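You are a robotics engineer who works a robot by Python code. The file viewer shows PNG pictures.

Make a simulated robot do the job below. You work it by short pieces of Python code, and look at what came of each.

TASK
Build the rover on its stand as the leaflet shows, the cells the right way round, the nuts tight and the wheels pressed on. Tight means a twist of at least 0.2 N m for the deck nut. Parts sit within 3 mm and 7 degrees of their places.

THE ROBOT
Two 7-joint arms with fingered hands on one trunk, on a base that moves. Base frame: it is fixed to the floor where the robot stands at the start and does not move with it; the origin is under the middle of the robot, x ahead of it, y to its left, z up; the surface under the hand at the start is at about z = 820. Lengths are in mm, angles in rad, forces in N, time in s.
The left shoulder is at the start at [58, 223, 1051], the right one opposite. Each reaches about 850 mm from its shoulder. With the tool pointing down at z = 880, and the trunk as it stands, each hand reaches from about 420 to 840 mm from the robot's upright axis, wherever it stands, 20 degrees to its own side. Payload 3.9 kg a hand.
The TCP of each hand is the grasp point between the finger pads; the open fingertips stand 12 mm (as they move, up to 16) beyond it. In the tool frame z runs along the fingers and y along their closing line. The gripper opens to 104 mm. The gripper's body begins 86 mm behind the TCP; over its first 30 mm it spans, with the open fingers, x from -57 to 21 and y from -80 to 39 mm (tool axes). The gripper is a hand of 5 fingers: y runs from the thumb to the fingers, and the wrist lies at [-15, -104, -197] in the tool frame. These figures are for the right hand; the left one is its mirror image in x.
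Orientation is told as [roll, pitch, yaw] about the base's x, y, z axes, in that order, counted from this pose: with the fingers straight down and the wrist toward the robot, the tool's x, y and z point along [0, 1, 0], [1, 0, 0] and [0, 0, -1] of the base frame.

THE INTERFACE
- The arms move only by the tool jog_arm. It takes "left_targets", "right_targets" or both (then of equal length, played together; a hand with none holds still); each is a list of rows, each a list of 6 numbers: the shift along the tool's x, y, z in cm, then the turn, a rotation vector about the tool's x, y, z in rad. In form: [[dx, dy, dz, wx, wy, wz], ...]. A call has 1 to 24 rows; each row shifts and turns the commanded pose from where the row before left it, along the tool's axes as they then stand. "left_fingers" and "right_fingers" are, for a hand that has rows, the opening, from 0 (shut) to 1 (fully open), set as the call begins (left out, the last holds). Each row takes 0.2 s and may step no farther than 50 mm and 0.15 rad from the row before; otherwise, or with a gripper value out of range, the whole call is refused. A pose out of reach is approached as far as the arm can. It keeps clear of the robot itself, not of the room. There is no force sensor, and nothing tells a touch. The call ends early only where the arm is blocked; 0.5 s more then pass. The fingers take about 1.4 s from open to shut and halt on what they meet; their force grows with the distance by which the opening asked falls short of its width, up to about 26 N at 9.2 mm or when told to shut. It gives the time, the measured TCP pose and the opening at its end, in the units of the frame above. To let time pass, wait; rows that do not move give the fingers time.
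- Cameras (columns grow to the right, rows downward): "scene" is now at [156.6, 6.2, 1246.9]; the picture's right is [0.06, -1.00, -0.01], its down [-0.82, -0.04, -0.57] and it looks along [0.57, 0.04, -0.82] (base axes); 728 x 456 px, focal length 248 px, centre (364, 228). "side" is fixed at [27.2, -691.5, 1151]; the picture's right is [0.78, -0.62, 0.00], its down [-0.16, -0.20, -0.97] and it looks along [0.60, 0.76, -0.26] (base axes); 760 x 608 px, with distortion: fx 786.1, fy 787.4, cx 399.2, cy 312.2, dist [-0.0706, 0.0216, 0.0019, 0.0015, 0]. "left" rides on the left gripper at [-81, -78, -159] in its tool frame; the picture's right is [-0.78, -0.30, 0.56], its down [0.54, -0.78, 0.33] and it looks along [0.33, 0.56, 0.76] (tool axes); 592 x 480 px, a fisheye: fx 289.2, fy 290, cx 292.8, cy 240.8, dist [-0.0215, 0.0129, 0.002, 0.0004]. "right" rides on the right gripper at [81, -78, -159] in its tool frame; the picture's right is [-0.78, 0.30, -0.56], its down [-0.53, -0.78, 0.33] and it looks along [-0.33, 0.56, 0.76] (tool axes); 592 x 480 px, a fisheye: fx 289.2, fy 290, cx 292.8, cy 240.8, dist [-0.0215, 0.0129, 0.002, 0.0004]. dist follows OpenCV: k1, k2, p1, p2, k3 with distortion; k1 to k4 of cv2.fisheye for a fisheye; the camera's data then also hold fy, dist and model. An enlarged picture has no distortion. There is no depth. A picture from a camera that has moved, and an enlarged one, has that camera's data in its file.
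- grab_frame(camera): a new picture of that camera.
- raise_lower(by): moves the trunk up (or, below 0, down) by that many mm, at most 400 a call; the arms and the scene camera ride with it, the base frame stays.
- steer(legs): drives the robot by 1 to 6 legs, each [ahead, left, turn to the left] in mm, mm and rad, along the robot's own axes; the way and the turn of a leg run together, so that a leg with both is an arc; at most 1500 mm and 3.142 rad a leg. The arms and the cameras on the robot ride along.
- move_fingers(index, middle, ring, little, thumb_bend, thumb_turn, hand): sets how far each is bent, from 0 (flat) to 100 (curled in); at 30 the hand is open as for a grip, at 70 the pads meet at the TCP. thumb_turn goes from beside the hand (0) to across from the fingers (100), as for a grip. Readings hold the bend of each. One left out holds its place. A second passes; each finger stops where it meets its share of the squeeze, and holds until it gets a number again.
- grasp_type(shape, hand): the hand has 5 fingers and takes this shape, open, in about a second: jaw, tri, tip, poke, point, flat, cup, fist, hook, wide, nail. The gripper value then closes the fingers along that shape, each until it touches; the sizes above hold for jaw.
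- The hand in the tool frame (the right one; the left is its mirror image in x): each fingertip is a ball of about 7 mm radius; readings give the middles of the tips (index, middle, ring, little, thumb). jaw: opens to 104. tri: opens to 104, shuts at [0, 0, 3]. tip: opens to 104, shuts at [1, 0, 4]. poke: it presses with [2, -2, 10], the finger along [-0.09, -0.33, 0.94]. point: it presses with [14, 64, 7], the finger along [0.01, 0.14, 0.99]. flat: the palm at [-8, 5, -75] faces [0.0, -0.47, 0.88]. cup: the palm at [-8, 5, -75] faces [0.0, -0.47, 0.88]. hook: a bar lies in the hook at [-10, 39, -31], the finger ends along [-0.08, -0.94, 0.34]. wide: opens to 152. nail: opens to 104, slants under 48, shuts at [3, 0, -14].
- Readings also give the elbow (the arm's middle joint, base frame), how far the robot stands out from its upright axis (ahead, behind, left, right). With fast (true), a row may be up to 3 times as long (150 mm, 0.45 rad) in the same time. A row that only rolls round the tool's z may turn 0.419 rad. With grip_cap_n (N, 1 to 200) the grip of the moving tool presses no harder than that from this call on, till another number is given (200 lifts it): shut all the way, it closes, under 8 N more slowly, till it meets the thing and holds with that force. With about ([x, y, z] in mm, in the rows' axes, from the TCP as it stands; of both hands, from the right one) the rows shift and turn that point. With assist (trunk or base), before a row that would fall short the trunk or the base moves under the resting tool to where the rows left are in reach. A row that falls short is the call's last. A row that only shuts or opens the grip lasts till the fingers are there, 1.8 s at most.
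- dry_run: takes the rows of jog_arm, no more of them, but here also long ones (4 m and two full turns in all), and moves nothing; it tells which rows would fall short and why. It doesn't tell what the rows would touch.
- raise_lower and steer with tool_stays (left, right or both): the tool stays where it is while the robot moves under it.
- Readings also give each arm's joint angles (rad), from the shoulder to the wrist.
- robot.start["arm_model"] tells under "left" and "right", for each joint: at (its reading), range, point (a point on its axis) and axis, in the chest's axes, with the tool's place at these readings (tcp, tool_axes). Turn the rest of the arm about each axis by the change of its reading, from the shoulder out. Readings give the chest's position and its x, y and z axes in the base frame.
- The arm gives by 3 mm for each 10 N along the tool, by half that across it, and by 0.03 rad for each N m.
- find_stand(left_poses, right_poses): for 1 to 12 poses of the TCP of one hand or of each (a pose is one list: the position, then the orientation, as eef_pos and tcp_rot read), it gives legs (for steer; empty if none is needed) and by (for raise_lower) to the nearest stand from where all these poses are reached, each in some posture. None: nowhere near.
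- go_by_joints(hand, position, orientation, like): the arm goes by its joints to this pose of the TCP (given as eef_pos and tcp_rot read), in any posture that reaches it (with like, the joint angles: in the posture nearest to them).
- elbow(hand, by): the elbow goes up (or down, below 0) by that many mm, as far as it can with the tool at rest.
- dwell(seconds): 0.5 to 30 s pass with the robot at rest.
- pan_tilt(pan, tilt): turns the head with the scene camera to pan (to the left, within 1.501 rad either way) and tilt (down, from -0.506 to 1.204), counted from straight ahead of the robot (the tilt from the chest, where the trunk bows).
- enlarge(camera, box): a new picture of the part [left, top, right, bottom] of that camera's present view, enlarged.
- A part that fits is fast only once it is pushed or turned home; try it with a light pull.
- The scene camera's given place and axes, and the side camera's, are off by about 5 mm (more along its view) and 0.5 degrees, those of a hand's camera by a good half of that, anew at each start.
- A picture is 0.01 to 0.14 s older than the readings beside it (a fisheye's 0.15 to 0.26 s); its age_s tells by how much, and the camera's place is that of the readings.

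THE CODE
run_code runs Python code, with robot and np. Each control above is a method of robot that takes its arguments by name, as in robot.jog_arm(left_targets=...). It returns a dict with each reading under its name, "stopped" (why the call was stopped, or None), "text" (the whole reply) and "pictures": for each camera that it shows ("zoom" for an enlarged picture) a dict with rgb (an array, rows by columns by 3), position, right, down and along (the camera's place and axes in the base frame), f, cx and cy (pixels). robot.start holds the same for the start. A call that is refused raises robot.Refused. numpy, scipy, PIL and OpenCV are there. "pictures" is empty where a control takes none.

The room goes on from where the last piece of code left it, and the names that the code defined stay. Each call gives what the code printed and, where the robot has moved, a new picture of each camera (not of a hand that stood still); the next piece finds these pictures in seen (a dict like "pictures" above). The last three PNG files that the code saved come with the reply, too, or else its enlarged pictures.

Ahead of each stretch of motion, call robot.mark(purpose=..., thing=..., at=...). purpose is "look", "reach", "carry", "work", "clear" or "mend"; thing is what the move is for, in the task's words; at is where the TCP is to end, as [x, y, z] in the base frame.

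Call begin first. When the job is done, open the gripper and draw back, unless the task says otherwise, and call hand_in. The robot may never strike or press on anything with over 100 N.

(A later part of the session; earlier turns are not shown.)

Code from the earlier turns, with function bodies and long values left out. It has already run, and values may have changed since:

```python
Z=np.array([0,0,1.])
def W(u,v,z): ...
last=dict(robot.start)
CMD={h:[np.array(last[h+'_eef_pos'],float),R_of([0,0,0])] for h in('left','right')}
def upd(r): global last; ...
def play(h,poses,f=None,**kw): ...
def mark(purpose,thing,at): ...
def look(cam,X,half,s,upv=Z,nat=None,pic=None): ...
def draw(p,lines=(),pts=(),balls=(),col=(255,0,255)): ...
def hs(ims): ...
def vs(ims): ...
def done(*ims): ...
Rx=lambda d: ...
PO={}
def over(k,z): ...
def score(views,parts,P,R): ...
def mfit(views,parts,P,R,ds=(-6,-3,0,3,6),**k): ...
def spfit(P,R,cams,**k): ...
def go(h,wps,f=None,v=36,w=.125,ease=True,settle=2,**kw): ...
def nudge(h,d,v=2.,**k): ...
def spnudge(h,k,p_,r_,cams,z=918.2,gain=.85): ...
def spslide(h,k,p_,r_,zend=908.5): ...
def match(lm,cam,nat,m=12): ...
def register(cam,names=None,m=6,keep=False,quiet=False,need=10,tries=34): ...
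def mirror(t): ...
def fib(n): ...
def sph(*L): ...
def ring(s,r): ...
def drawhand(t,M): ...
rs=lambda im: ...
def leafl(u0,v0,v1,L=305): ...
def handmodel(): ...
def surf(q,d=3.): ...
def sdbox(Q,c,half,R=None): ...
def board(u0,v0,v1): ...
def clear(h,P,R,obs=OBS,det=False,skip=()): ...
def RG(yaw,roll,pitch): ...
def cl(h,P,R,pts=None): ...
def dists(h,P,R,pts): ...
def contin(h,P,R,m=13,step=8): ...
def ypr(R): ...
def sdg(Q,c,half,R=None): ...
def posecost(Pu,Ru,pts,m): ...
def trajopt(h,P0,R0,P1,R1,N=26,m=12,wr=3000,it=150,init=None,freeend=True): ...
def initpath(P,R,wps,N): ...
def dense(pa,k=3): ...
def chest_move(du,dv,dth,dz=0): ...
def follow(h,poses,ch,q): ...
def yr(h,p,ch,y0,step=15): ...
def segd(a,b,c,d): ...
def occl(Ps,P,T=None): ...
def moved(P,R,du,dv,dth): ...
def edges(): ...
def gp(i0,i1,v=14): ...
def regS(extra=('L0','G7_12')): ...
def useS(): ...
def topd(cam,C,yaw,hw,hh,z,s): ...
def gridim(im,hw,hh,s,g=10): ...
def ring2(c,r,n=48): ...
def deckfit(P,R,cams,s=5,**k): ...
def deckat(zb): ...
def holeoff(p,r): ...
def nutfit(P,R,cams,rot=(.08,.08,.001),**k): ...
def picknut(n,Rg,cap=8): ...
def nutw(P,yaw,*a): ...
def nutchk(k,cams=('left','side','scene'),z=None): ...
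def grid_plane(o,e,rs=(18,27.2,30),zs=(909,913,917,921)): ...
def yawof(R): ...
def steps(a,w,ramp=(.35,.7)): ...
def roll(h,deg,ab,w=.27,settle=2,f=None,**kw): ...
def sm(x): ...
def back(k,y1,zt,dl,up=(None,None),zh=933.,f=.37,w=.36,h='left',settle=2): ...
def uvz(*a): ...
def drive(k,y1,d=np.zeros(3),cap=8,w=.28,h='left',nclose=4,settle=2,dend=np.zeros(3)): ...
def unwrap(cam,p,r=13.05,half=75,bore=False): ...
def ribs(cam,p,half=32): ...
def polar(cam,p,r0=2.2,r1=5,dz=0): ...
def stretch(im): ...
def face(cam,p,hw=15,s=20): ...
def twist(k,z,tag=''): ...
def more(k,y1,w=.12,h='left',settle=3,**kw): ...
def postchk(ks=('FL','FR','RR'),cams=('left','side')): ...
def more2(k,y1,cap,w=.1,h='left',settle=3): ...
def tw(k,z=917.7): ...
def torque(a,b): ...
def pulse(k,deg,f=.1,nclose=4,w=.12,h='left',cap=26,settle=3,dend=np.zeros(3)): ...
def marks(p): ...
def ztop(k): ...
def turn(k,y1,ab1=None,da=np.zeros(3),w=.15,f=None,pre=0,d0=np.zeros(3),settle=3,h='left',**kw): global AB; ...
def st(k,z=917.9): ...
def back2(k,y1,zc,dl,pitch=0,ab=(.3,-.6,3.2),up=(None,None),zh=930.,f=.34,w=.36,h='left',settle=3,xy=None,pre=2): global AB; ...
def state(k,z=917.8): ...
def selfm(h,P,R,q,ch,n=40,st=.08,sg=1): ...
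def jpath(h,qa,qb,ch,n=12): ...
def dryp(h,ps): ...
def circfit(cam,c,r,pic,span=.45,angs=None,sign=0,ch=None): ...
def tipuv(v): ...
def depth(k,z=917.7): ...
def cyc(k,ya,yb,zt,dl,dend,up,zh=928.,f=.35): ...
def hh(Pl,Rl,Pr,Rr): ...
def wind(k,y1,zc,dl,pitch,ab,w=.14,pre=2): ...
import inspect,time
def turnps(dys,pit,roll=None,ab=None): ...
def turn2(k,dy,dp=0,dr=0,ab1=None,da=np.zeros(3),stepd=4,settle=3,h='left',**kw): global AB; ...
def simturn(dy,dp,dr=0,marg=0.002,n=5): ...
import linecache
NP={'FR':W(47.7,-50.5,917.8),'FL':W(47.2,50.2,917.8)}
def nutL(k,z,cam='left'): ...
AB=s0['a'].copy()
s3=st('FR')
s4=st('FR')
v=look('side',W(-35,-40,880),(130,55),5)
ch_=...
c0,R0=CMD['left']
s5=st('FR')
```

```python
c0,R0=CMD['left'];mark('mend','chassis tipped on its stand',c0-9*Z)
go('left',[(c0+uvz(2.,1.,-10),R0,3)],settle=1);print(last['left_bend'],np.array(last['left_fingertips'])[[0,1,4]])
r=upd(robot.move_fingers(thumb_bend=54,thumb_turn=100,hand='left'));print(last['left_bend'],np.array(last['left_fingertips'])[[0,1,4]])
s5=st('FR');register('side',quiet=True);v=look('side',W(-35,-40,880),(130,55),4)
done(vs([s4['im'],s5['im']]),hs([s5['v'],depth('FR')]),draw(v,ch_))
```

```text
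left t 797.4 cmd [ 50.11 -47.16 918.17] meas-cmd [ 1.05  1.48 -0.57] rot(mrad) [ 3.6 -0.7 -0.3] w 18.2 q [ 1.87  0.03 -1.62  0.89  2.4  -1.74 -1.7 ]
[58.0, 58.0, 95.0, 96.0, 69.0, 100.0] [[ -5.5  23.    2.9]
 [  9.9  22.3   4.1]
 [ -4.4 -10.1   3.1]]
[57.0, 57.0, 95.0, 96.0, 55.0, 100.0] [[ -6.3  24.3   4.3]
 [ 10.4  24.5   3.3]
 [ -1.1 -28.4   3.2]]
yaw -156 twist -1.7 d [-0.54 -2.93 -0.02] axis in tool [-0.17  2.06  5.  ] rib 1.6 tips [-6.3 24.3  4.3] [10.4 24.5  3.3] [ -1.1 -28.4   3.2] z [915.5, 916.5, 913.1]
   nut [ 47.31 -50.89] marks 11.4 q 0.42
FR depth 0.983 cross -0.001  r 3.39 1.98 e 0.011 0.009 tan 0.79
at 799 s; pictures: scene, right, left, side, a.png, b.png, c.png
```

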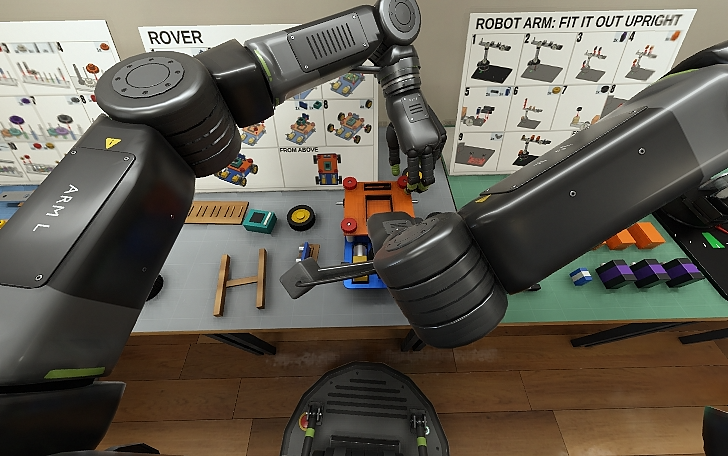

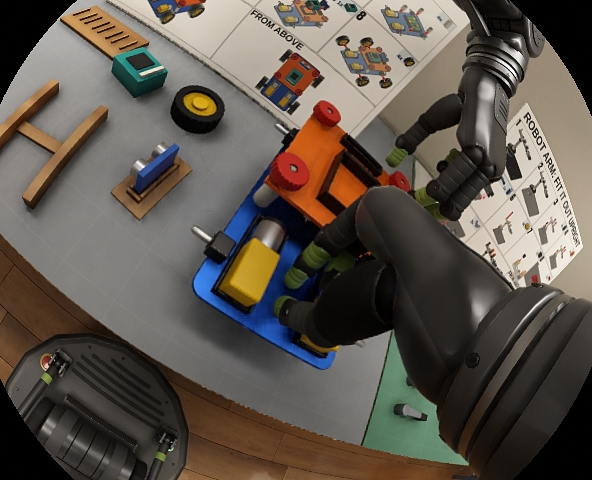

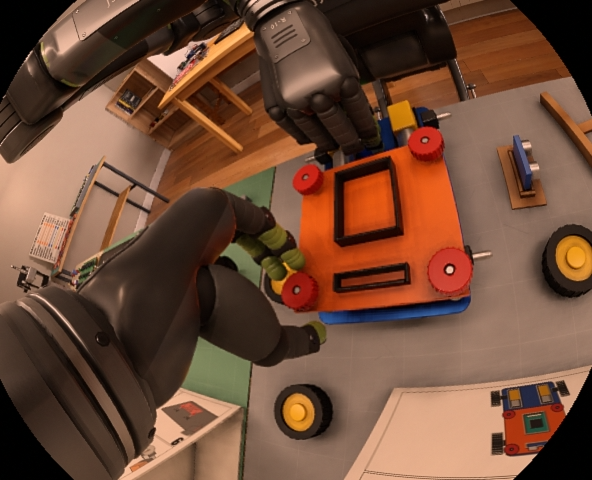

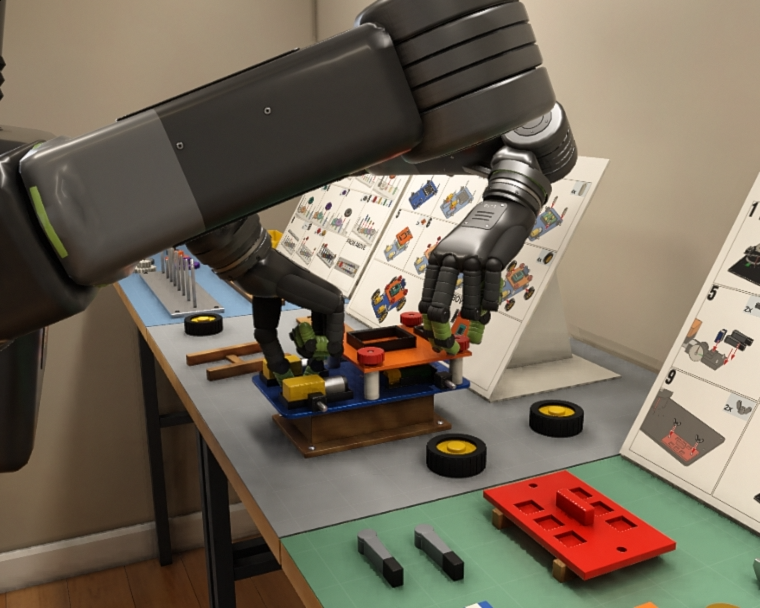

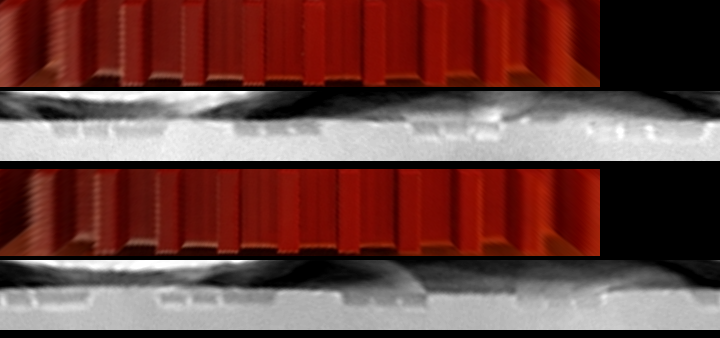

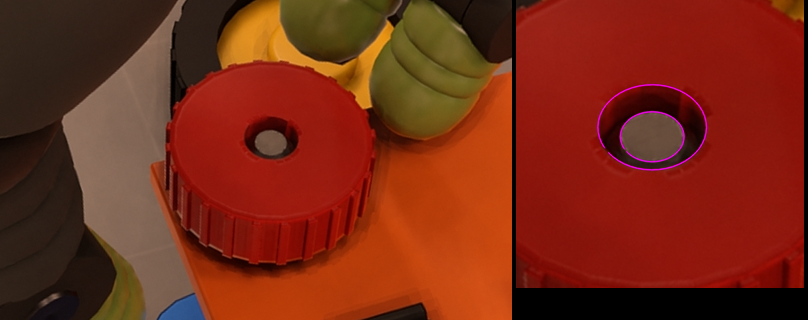

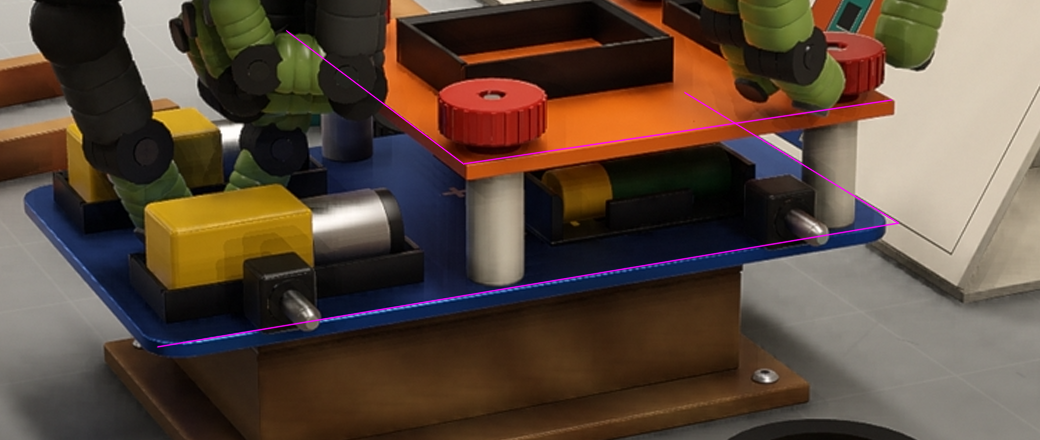

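```python
def adj(ab1,dz=0,dp=0,n=2,settle=1,**kw):
    global AB
    c0,R0=CMD['left'];a0=c0+R0@AB;ab1=np.array(ab1,float);ps=[]
    for i in range(1,n+1):
        t=i/n;R=R0@Rx(dp*t);ps.append((a0+dz*t*Z-R@(AB+(ab1-AB)*t),R))
    AB=ab1;return play('left',ps+[ps[-1]]*settle,**kw)
def rr(s):
    ft=np.array(last['left_fingertips'])[[0,1,4]];X=s['P']+ft@s['R'].T-s['p'];print('   r',np.linalg.norm(X[:,:2],axis=1).round(1),'bend',last['left_bend'])
NP['FR']=W(47.5,-50.6,917.8)
AB=s5['a'].copy();mark('work','deck nut, front right',over('FR',919))
adj((2.2,-.8,AB[2]),1.7,1.)
s0=st('FR');rr(s0)
done(s0['v'])
```

```text
left t 799.8 cmd [ 46.45 -46.18 920.04] meas-cmd [-2.77 -1.81 -0.34] rot(mrad) [ 2.2  2.5 -2.2] w 38.2 q [ 1.88  0.04 -1.62  0.94  2.4  -1.72 -1.68]
yaw -156 twist -2.1 d [-0.57 -2.47  0.89] axis in tool [ 2.68 -0.76  7.59] rib 1.3 tips [-6.3 24.3  4.3] [10.4 24.5  3.3] [ -1.1 -28.4   3.2] z [917.7, 918.7, 916.5]
   nut [ 47.34 -50.91] marks 12.8 q 0.36
   r [26.4 26.2 28.1] bend [57.0, 57.0, 95.0, 96.0, 55.0, 100.0]
at 800 s; pictures: scene, side, a.png
```

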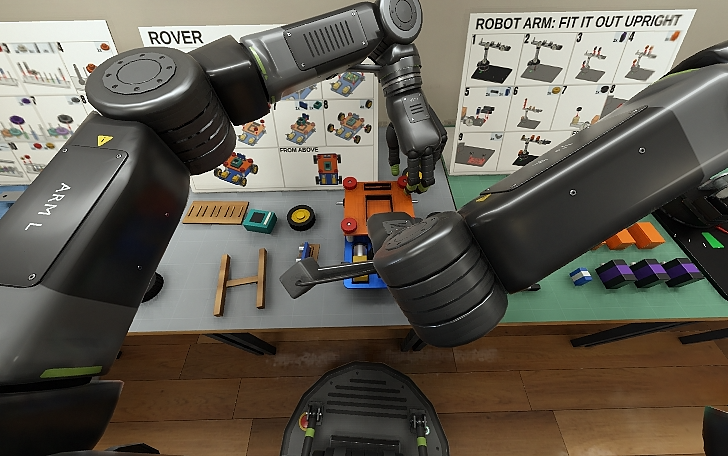

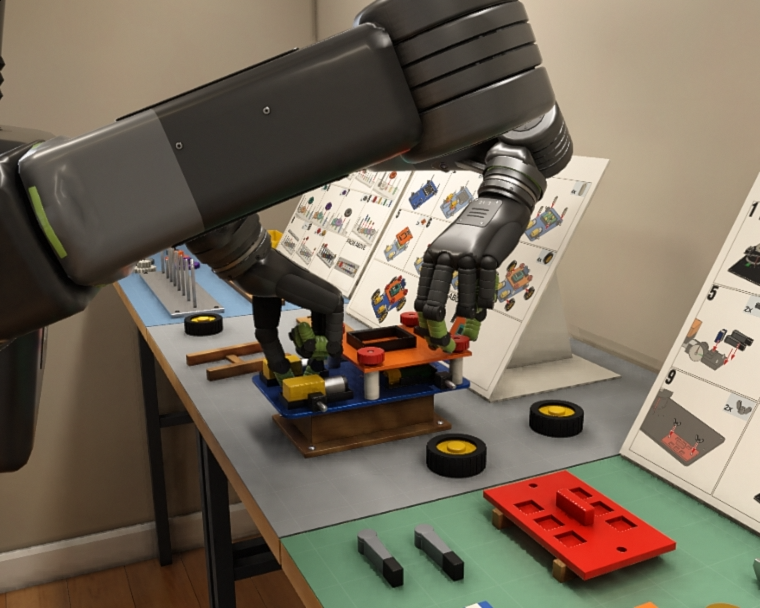

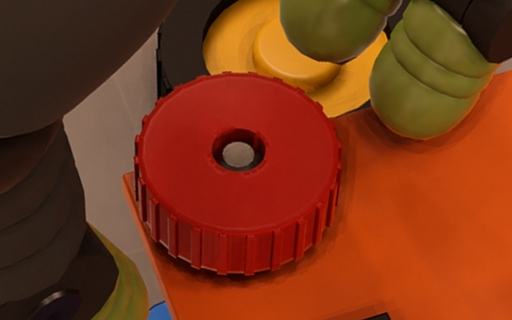

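```python
AB=s0['a'].copy()
adj(AB+[-.4,0,0],-1.5,0,n=1,settle=1)
r=upd(robot.move_fingers(index=65,middle=65,thumb_bend=64,thumb_turn=100,hand='left'))
s1=st('FR');rr(s1)
done(vs([s0['im'],s1['im']]),hs([s1['v'],look('side',over('FR',912),(35,20),8)['rgb']]))
```

```text
left t 800.7 cmd [ 46.62 -46.55 918.54] meas-cmd [-2.39 -2.05 -1.24] rot(mrad) [ 2.2  2.5 -2.2] w 38.2 q [ 1.87  0.04 -1.62  0.93  2.39 -1.72 -1.68]
yaw -156 twist -2.0 d [-0.55 -2.61  0.24] axis in tool [ 2.06 -0.86  5.43] rib 13.1 tips [-6.2 13.7  5.1] [10.8 13.8  4.1] [ -0.4 -18.    3. ] z [914.3, 915.3, 914.9]
   nut [ 47.45 -50.77] marks 13.6 q 0.42
   r [16.7 17.  17.4] bend [64.0, 65.0, 95.0, 96.0, 62.0, 100.0]
at 802 s; pictures: scene, left, side, a.png, b.png
```

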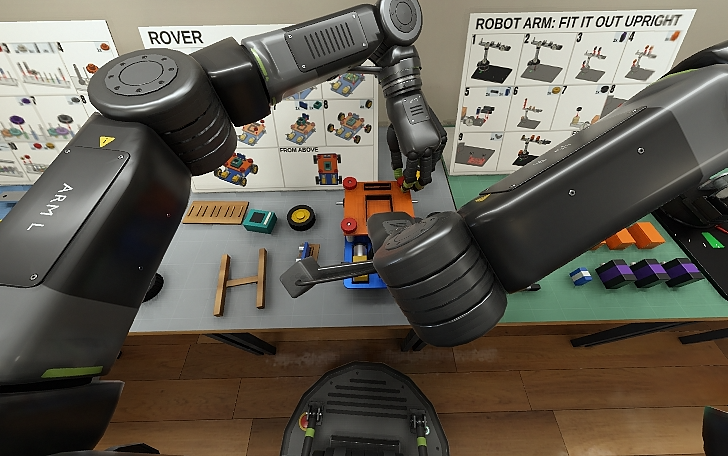

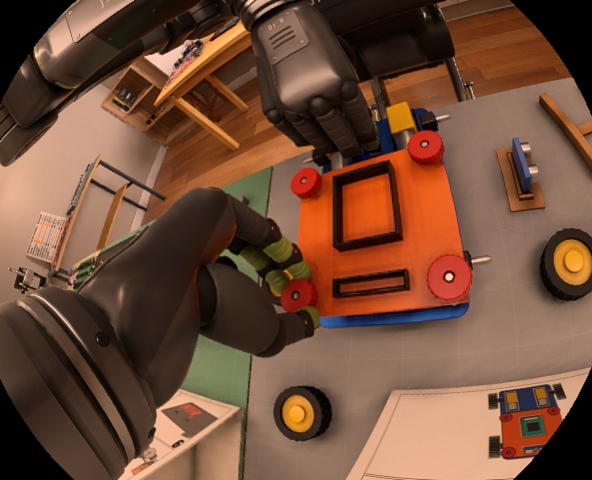

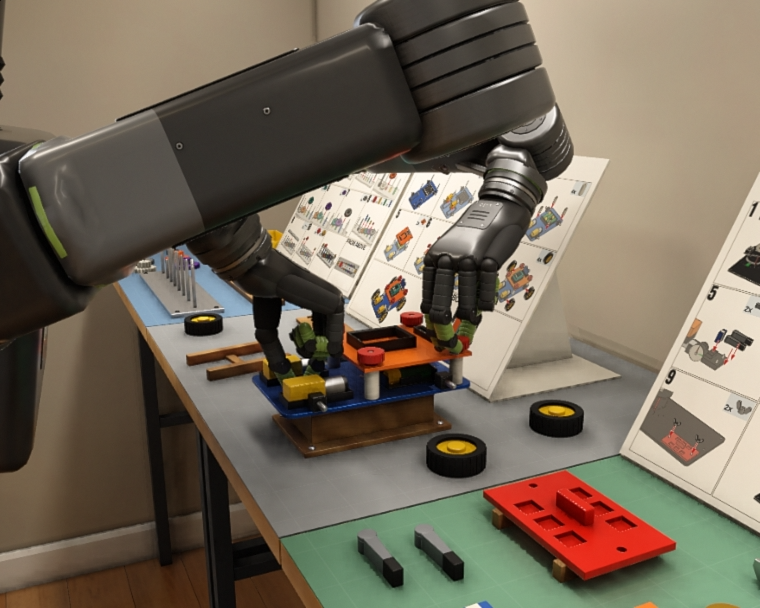

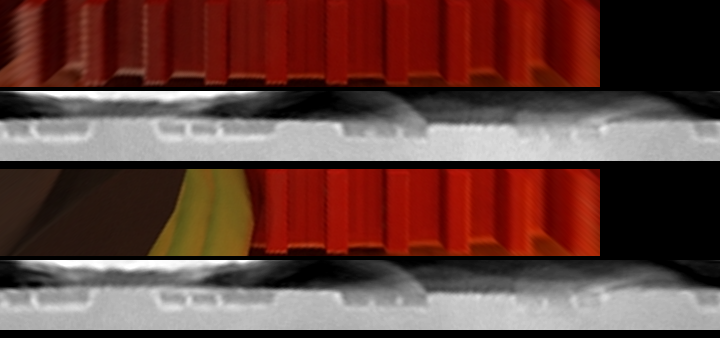

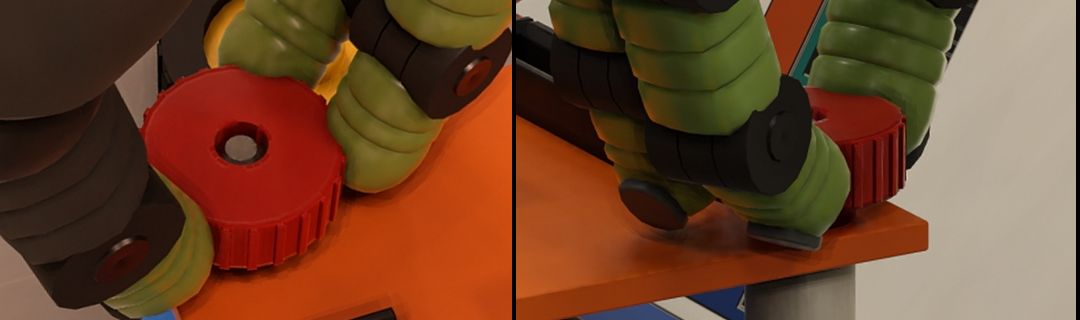

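```python
r=upd(robot.move_fingers(index=69,middle=69,thumb_bend=68,hand='left'))
s2=st('FR');rr(s2)
done(vs([s1['im'],s2['im']]),hs([s2['v'],look('side',over('FR',912),(35,20),8)['rgb']]))
```

```text
yaw -156 twist -1.1 d [-0.22 -2.29  2.  ] axis in tool [ 2.15 -0.57  7.21] rib 11.6 tips [-6.6 14.1  5.5] [12.9 13.2  6.7] [  1.2 -18.    5.9] z [915.7, 914.4, 913.8]
   nut [ 47.48 -50.69] marks 14.8 q 0.40
   r [17.  17.4 17.5] bend [62.0, 62.0, 95.0, 96.0, 70.0, 100.0]
at 803 s; pictures: scene, side, a.png, b.png
```

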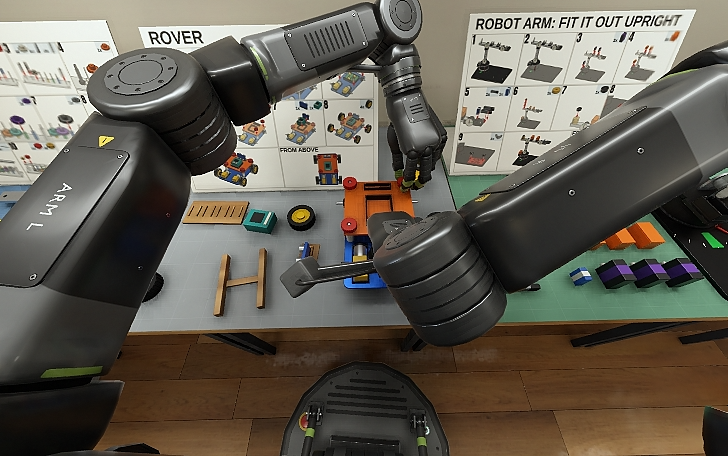

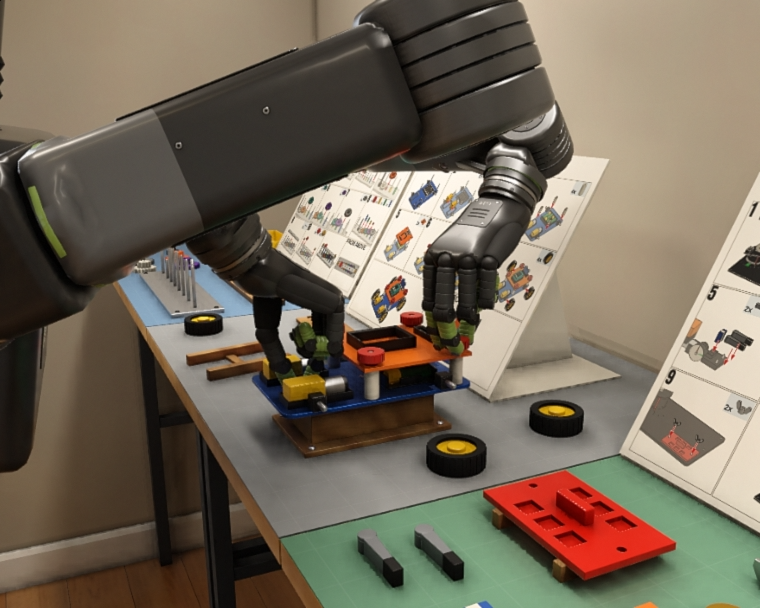

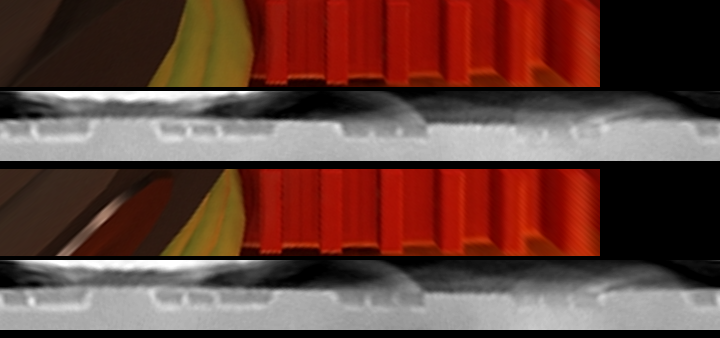

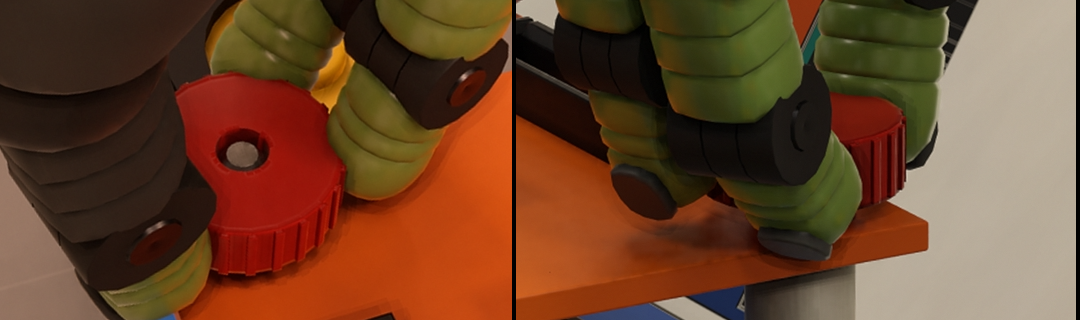

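```python
AB=s2['a'].copy()
turn2('FR',32,.5,da=-.4*Z,stepd=6.5)
s3=st('FR');rr(s3);d=depth('FR')
done(vs([s2['im'],s3['im']]),hs([s3['v'],look('side',over('FR',912),(35,20),8)['rgb']]))
```

```text
left t 805.1 cmd [ 47.71 -46.24 918.14] meas-cmd [-3.   -3.18  1.16] rot(mrad) [-3.8  8.7 -4.6] w 16.7 q [ 1.97 -0.23 -1.95  0.6   2.54 -2.03 -2.32]
yaw -188 twist -2.1 d [-0.82 -3.15  2.69] axis in tool [ 1.44 -0.71  7.51] rib 10.8 tips [-8.3 13.7  7.4] [15.4 10.7  7.9] [ -5.3 -18.    5.8] z [914.0, 913.4, 914.3]
   nut [ 47.08 -50.89] marks 89.5 q 0.32
   r [17.4 18.  18.6] bend [61.0, 63.0, 95.0, 96.0, 70.0, 99.0]
FR depth 0.941 cross 0.012  r 3.37 1.98 e 0.014 0.012 tan 0.75
at 805 s; pictures: scene, left, side, a.png, b.png
```

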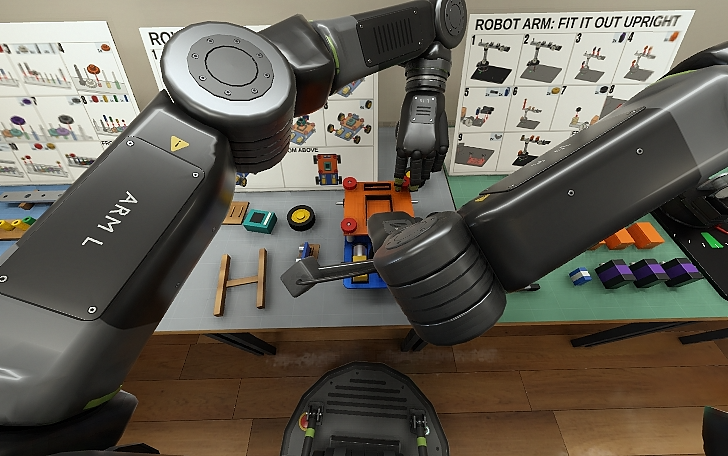

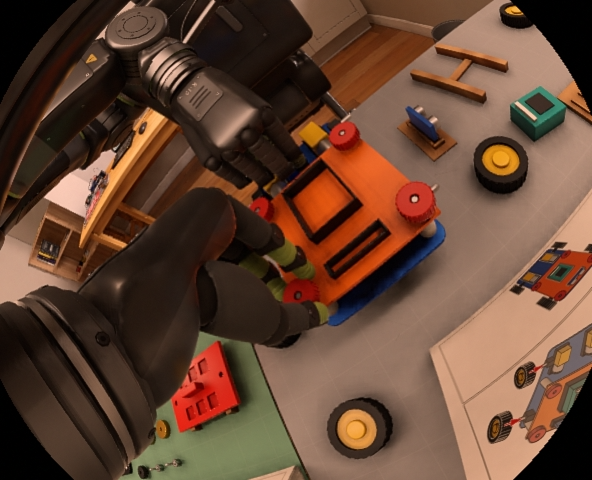

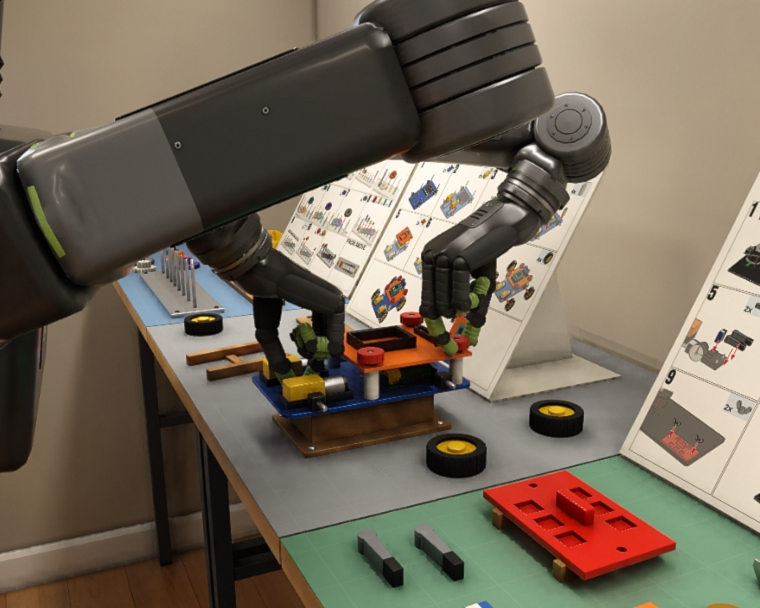

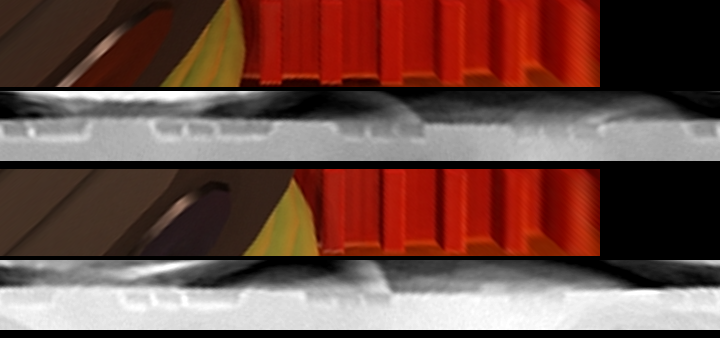

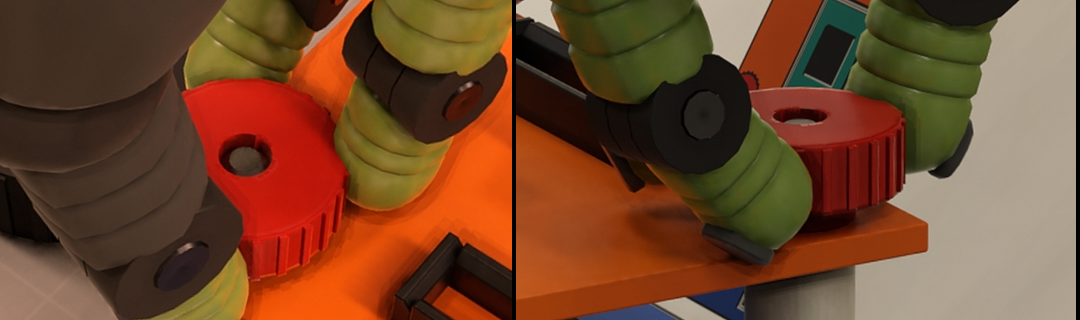

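```python
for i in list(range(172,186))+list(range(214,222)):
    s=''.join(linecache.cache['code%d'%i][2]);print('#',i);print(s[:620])
done()
```

```text
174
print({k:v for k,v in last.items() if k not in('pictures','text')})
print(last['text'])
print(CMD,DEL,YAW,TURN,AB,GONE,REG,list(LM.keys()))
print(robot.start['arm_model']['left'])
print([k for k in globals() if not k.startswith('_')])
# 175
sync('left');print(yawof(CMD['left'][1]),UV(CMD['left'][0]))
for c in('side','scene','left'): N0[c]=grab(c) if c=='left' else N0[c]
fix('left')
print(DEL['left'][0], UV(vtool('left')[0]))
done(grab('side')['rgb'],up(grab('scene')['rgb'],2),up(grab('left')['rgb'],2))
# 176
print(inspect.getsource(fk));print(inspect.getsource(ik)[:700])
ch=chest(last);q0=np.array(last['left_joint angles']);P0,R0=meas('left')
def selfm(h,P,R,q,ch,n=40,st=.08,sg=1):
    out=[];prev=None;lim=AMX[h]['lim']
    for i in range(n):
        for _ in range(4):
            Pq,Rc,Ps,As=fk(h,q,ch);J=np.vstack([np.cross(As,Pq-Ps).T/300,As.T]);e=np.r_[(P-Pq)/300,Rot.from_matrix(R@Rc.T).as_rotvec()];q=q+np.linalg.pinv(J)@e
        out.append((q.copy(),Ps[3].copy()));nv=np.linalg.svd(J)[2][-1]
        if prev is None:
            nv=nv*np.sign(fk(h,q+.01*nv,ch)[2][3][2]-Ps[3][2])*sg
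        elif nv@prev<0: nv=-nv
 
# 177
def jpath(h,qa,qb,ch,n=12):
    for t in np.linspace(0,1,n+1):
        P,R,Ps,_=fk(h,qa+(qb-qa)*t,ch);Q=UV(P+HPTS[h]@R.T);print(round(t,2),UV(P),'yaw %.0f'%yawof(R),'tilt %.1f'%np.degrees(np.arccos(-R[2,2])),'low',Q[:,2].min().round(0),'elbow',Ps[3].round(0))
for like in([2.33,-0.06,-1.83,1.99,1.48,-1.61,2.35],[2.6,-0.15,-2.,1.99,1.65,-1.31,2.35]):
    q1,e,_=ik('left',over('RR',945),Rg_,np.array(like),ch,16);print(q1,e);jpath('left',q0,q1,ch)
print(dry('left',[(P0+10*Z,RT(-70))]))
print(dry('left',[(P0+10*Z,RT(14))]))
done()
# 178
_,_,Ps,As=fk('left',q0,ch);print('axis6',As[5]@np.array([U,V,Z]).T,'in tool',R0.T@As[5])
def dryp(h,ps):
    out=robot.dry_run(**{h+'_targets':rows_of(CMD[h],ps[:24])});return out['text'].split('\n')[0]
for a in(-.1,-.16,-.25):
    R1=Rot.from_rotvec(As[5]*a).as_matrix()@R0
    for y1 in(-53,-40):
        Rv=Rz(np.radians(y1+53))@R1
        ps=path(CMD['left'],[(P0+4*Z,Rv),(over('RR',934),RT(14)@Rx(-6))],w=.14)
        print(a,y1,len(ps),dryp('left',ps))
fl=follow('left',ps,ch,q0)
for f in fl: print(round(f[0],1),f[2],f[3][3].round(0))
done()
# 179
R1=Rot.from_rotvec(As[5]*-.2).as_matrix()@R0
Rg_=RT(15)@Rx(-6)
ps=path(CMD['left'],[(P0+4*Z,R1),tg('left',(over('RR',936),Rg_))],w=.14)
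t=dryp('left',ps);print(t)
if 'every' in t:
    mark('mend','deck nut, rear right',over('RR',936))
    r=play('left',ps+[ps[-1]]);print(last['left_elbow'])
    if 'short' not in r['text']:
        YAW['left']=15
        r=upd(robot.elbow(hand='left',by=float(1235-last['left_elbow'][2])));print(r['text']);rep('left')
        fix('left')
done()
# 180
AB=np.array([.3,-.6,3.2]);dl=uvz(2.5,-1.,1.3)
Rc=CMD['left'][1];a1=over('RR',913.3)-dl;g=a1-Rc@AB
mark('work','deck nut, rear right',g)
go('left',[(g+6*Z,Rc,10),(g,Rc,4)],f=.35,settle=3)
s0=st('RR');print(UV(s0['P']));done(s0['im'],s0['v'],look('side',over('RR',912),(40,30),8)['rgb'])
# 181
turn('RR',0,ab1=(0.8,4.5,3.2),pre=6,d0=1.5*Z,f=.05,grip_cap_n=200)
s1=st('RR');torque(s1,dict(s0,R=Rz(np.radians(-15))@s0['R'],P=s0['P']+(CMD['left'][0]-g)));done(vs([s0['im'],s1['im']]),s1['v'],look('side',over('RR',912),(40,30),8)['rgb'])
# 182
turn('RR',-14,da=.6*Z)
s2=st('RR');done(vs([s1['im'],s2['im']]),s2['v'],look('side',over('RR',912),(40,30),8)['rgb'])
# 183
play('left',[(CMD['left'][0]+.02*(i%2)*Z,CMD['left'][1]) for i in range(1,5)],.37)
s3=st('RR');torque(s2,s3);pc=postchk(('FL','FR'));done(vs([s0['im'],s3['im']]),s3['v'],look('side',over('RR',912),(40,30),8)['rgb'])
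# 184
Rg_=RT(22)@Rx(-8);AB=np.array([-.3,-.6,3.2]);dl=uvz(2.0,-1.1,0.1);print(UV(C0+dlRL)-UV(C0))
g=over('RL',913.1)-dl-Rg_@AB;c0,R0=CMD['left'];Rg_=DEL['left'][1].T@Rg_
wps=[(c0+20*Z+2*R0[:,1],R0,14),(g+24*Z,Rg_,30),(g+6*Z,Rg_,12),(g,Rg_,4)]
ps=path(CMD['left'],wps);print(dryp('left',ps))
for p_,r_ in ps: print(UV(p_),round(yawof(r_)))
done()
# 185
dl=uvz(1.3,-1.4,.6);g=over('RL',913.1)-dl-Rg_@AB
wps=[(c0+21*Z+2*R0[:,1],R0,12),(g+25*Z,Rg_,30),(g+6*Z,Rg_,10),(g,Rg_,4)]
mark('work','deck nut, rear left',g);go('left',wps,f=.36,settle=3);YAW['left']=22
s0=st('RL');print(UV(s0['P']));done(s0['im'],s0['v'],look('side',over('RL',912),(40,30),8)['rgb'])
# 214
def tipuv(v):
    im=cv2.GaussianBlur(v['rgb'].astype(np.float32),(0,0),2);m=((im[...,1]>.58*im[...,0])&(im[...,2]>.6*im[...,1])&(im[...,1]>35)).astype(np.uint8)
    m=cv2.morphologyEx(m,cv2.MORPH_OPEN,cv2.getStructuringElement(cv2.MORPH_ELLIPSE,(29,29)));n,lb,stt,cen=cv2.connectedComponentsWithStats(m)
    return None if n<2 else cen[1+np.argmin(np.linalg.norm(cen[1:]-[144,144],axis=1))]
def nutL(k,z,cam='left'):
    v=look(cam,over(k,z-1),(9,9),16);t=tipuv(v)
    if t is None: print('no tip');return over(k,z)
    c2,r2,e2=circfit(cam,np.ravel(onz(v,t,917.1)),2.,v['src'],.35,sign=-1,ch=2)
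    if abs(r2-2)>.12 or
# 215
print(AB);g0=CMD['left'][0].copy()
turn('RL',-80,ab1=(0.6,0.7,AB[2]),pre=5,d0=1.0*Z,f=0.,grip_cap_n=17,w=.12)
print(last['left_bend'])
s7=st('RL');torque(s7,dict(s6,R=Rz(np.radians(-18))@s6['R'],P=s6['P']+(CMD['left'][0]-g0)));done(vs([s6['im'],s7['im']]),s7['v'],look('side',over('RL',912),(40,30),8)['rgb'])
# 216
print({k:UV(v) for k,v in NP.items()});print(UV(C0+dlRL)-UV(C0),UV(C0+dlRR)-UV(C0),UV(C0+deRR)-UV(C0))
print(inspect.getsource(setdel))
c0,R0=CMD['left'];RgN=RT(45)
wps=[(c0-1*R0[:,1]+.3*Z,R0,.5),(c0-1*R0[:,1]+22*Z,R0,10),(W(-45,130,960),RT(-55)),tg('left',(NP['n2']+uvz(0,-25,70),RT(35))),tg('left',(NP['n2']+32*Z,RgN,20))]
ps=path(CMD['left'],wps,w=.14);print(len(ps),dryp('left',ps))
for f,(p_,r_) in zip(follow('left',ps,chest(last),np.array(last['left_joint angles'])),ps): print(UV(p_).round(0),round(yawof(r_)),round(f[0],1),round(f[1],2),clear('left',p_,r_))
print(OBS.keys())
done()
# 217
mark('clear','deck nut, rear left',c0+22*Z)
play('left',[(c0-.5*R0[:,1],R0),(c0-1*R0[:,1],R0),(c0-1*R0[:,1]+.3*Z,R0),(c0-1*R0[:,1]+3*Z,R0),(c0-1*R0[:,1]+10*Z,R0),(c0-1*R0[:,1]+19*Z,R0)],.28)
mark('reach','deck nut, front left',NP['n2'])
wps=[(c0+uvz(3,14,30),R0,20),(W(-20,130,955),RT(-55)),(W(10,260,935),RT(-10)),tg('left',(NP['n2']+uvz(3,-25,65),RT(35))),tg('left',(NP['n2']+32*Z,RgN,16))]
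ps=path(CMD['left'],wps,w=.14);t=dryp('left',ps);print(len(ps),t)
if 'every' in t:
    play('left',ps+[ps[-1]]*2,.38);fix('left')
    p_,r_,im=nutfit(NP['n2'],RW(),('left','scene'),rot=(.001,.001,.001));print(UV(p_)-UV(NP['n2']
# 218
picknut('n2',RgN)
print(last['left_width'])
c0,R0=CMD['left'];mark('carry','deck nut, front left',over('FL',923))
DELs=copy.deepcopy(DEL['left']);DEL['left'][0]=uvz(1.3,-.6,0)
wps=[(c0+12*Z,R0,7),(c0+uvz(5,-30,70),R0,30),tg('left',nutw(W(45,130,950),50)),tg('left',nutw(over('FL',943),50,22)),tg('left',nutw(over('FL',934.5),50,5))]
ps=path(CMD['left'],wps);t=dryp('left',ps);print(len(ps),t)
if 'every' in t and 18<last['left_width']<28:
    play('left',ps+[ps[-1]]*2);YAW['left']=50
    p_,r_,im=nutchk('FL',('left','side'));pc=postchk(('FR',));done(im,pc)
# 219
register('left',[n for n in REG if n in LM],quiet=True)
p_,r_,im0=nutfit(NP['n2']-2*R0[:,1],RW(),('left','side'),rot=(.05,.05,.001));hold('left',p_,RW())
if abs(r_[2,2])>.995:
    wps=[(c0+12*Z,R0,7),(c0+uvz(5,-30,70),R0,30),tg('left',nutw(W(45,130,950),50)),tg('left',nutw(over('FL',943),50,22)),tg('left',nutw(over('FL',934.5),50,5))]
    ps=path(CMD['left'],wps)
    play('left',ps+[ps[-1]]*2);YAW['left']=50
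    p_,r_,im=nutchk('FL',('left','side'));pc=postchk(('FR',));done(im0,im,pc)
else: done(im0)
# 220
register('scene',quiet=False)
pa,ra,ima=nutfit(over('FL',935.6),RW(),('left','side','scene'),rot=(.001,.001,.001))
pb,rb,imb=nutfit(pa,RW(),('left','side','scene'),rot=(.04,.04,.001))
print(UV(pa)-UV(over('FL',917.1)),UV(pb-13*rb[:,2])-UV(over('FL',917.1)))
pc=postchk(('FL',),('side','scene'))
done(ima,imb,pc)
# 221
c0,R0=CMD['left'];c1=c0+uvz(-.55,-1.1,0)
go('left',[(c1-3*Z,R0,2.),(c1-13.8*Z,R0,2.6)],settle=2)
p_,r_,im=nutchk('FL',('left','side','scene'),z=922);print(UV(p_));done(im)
at 805 s; pictures: a.png
```

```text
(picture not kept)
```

```python
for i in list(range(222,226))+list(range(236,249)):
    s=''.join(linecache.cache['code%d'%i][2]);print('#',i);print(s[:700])
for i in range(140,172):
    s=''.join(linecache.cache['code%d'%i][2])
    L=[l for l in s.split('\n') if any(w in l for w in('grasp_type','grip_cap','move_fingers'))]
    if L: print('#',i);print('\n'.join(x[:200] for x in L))
done()
```

```text
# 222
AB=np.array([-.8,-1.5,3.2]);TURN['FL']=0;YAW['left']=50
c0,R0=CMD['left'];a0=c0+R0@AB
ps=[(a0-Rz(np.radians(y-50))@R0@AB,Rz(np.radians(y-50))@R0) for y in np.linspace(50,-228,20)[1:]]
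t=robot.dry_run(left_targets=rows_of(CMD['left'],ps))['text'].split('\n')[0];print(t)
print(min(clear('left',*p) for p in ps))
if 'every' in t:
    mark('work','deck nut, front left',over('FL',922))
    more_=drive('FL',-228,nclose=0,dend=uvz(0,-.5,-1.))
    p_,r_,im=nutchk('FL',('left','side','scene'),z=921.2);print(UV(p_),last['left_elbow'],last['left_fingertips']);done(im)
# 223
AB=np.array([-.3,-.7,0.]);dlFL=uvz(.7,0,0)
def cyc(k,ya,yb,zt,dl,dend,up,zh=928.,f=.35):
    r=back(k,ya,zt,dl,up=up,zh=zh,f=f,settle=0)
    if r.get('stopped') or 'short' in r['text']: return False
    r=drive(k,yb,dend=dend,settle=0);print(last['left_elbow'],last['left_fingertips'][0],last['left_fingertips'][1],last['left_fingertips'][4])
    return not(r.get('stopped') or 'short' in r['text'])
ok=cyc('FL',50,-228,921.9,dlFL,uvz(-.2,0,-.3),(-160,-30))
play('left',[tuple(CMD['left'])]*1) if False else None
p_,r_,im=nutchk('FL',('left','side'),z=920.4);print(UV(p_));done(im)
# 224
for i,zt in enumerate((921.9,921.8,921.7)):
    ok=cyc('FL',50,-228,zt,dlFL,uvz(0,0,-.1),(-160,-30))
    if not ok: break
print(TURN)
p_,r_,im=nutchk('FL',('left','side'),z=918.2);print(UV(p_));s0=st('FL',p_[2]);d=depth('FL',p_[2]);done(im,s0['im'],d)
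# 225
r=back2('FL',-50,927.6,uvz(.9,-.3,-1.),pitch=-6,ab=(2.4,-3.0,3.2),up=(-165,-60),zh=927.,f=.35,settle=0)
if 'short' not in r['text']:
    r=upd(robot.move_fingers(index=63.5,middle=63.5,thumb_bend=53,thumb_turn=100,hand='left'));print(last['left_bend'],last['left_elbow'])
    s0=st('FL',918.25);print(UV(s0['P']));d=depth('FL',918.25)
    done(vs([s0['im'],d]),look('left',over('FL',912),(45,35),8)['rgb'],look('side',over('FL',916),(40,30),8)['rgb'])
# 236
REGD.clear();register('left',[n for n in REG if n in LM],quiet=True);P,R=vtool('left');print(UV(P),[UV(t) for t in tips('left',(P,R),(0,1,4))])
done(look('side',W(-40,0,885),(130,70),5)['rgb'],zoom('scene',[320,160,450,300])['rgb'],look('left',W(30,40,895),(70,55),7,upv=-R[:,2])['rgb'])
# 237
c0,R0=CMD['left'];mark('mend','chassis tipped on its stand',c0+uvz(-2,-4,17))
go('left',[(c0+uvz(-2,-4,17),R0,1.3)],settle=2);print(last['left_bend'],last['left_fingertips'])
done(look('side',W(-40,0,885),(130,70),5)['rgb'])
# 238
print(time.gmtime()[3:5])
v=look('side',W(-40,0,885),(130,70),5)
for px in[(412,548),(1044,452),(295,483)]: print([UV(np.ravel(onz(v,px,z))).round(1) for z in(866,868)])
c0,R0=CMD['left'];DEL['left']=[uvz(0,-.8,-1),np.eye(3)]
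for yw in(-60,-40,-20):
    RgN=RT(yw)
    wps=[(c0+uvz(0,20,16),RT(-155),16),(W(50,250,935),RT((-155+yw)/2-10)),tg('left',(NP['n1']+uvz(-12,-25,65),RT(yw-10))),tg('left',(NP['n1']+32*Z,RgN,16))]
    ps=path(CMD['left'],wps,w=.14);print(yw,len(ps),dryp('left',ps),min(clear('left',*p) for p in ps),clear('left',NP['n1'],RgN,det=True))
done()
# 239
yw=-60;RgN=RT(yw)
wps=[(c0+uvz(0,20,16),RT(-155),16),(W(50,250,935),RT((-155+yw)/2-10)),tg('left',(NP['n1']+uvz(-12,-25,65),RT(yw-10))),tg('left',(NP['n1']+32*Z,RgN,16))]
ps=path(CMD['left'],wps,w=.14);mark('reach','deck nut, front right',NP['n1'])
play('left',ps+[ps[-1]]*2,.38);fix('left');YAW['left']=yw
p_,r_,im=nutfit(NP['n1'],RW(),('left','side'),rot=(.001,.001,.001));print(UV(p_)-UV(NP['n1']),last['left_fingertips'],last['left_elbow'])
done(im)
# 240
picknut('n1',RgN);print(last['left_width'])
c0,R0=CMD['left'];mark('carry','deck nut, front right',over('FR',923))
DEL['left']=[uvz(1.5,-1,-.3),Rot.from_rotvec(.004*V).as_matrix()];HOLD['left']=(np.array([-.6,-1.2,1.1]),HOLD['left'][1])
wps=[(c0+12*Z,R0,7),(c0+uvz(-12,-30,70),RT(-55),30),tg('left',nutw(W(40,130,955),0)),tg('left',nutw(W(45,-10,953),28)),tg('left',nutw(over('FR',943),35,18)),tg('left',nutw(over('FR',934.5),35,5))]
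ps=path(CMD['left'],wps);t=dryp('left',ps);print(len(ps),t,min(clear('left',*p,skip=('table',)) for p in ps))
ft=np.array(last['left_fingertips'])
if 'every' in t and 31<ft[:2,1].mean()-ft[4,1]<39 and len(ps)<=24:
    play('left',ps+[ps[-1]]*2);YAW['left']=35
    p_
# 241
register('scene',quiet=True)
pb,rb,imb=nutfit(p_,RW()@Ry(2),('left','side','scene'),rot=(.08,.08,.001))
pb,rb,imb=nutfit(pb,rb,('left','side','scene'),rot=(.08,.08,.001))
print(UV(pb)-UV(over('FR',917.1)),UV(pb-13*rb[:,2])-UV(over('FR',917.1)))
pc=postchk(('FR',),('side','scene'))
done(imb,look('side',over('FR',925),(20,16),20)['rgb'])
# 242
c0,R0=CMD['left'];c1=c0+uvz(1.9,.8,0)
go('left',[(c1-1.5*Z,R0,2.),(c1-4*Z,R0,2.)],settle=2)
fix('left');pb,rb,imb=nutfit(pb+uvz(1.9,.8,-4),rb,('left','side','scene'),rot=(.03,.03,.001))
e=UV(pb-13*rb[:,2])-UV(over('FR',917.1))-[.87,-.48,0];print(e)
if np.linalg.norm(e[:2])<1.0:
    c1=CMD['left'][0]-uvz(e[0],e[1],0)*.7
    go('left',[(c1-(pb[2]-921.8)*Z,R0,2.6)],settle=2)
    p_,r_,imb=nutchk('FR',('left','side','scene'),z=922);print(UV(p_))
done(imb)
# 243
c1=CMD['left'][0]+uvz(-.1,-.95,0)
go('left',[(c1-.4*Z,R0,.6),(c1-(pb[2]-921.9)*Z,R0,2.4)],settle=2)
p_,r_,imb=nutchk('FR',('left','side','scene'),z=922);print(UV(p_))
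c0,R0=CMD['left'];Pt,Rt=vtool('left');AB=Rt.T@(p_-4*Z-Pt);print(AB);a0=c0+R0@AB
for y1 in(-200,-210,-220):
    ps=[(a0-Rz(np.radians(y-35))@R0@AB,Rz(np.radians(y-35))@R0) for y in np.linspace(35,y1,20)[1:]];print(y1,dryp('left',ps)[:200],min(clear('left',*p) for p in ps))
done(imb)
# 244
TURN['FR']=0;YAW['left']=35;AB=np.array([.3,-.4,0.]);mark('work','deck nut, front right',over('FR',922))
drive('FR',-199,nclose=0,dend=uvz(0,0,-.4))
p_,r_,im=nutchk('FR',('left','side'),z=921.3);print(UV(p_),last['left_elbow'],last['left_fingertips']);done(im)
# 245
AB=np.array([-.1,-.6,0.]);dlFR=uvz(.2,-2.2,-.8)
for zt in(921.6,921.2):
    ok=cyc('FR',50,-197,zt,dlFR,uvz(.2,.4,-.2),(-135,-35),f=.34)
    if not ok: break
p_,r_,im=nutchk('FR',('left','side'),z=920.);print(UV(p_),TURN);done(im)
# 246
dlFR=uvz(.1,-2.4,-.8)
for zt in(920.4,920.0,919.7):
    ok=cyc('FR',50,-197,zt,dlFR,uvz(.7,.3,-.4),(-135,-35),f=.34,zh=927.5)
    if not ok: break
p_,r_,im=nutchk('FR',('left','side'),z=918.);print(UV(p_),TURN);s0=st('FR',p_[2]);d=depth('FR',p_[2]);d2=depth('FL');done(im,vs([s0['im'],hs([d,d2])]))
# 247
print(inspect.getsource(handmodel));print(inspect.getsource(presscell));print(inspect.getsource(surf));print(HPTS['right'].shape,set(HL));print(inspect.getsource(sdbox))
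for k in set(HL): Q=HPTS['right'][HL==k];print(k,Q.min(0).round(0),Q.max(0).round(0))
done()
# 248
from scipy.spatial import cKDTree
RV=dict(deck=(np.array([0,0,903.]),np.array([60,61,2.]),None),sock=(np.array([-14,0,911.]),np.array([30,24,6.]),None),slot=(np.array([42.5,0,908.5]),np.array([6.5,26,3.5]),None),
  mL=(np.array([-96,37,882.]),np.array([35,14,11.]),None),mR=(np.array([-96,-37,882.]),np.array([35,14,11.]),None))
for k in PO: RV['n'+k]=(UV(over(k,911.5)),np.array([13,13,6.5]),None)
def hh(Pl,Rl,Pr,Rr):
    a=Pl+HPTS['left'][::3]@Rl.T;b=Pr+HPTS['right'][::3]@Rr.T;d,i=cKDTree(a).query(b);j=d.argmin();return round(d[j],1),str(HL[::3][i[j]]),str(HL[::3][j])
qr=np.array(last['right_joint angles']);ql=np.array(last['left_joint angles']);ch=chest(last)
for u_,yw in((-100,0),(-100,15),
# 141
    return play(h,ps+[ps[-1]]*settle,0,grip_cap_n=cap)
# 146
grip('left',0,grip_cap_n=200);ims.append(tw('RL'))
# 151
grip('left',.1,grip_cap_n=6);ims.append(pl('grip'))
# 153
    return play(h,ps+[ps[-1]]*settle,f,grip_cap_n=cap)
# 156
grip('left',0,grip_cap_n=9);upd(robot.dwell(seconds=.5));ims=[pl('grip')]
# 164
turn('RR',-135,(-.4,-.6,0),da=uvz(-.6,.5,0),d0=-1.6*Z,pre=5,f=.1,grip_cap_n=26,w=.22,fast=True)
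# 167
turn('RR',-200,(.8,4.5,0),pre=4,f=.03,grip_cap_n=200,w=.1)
at 805 s; pictures: a.png
```

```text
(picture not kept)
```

```python
PO_=dict(PO);PO['FR']=NP['FR'][:2].copy() if np.ndim(PO['FR'])==1 and len(PO['FR'])==2 else NP['FR'].copy()
mark('reach','deck nut, front right',over('FR',918))
AB=np.array([1.4,-.7,3.2])
back2('FR',-120,915.2,uvz(-.3,-2.1,.7),pitch=-2.5,ab=(.8,.5,3.2),f=.35,w=.2,pre=4,settle=2)
s0=st('FR');rr(s0);print(last['left_shape'])
done(vs([s3['im'],s0['im']]),hs([s0['v'],look('side',over('FR',912),(35,20),8)['rgb']]))
```

```text
left t 808.6 cmd [ 47.43 -47.55 917.68] meas-cmd [-3.56 -2.25  0.62] rot(mrad) [ 5.3  3.9 -4.7] w 35.9 q [ 1.95  0.28 -1.71  1.33  2.39 -1.19 -1.11]
yaw -120 twist -4.3 d [-0.34 -3.26  0.88] axis in tool [-0.08 -0.45  5.24] rib 7.9 tips [-9.  25.4  3.6] [ 8.7 24.7  4. ] [  0.4 -25.3   2.4] z [916.0, 915.5, 915.1]
   nut [ 47.11 -50.55] marks 82.5 q 0.58
   r [27.3 26.6 24.9] bend [55.0, 56.0, 95.0, 96.0, 55.0, 100.0]
tri
at 809 s; pictures: scene, left, side, a.png, b.png
```

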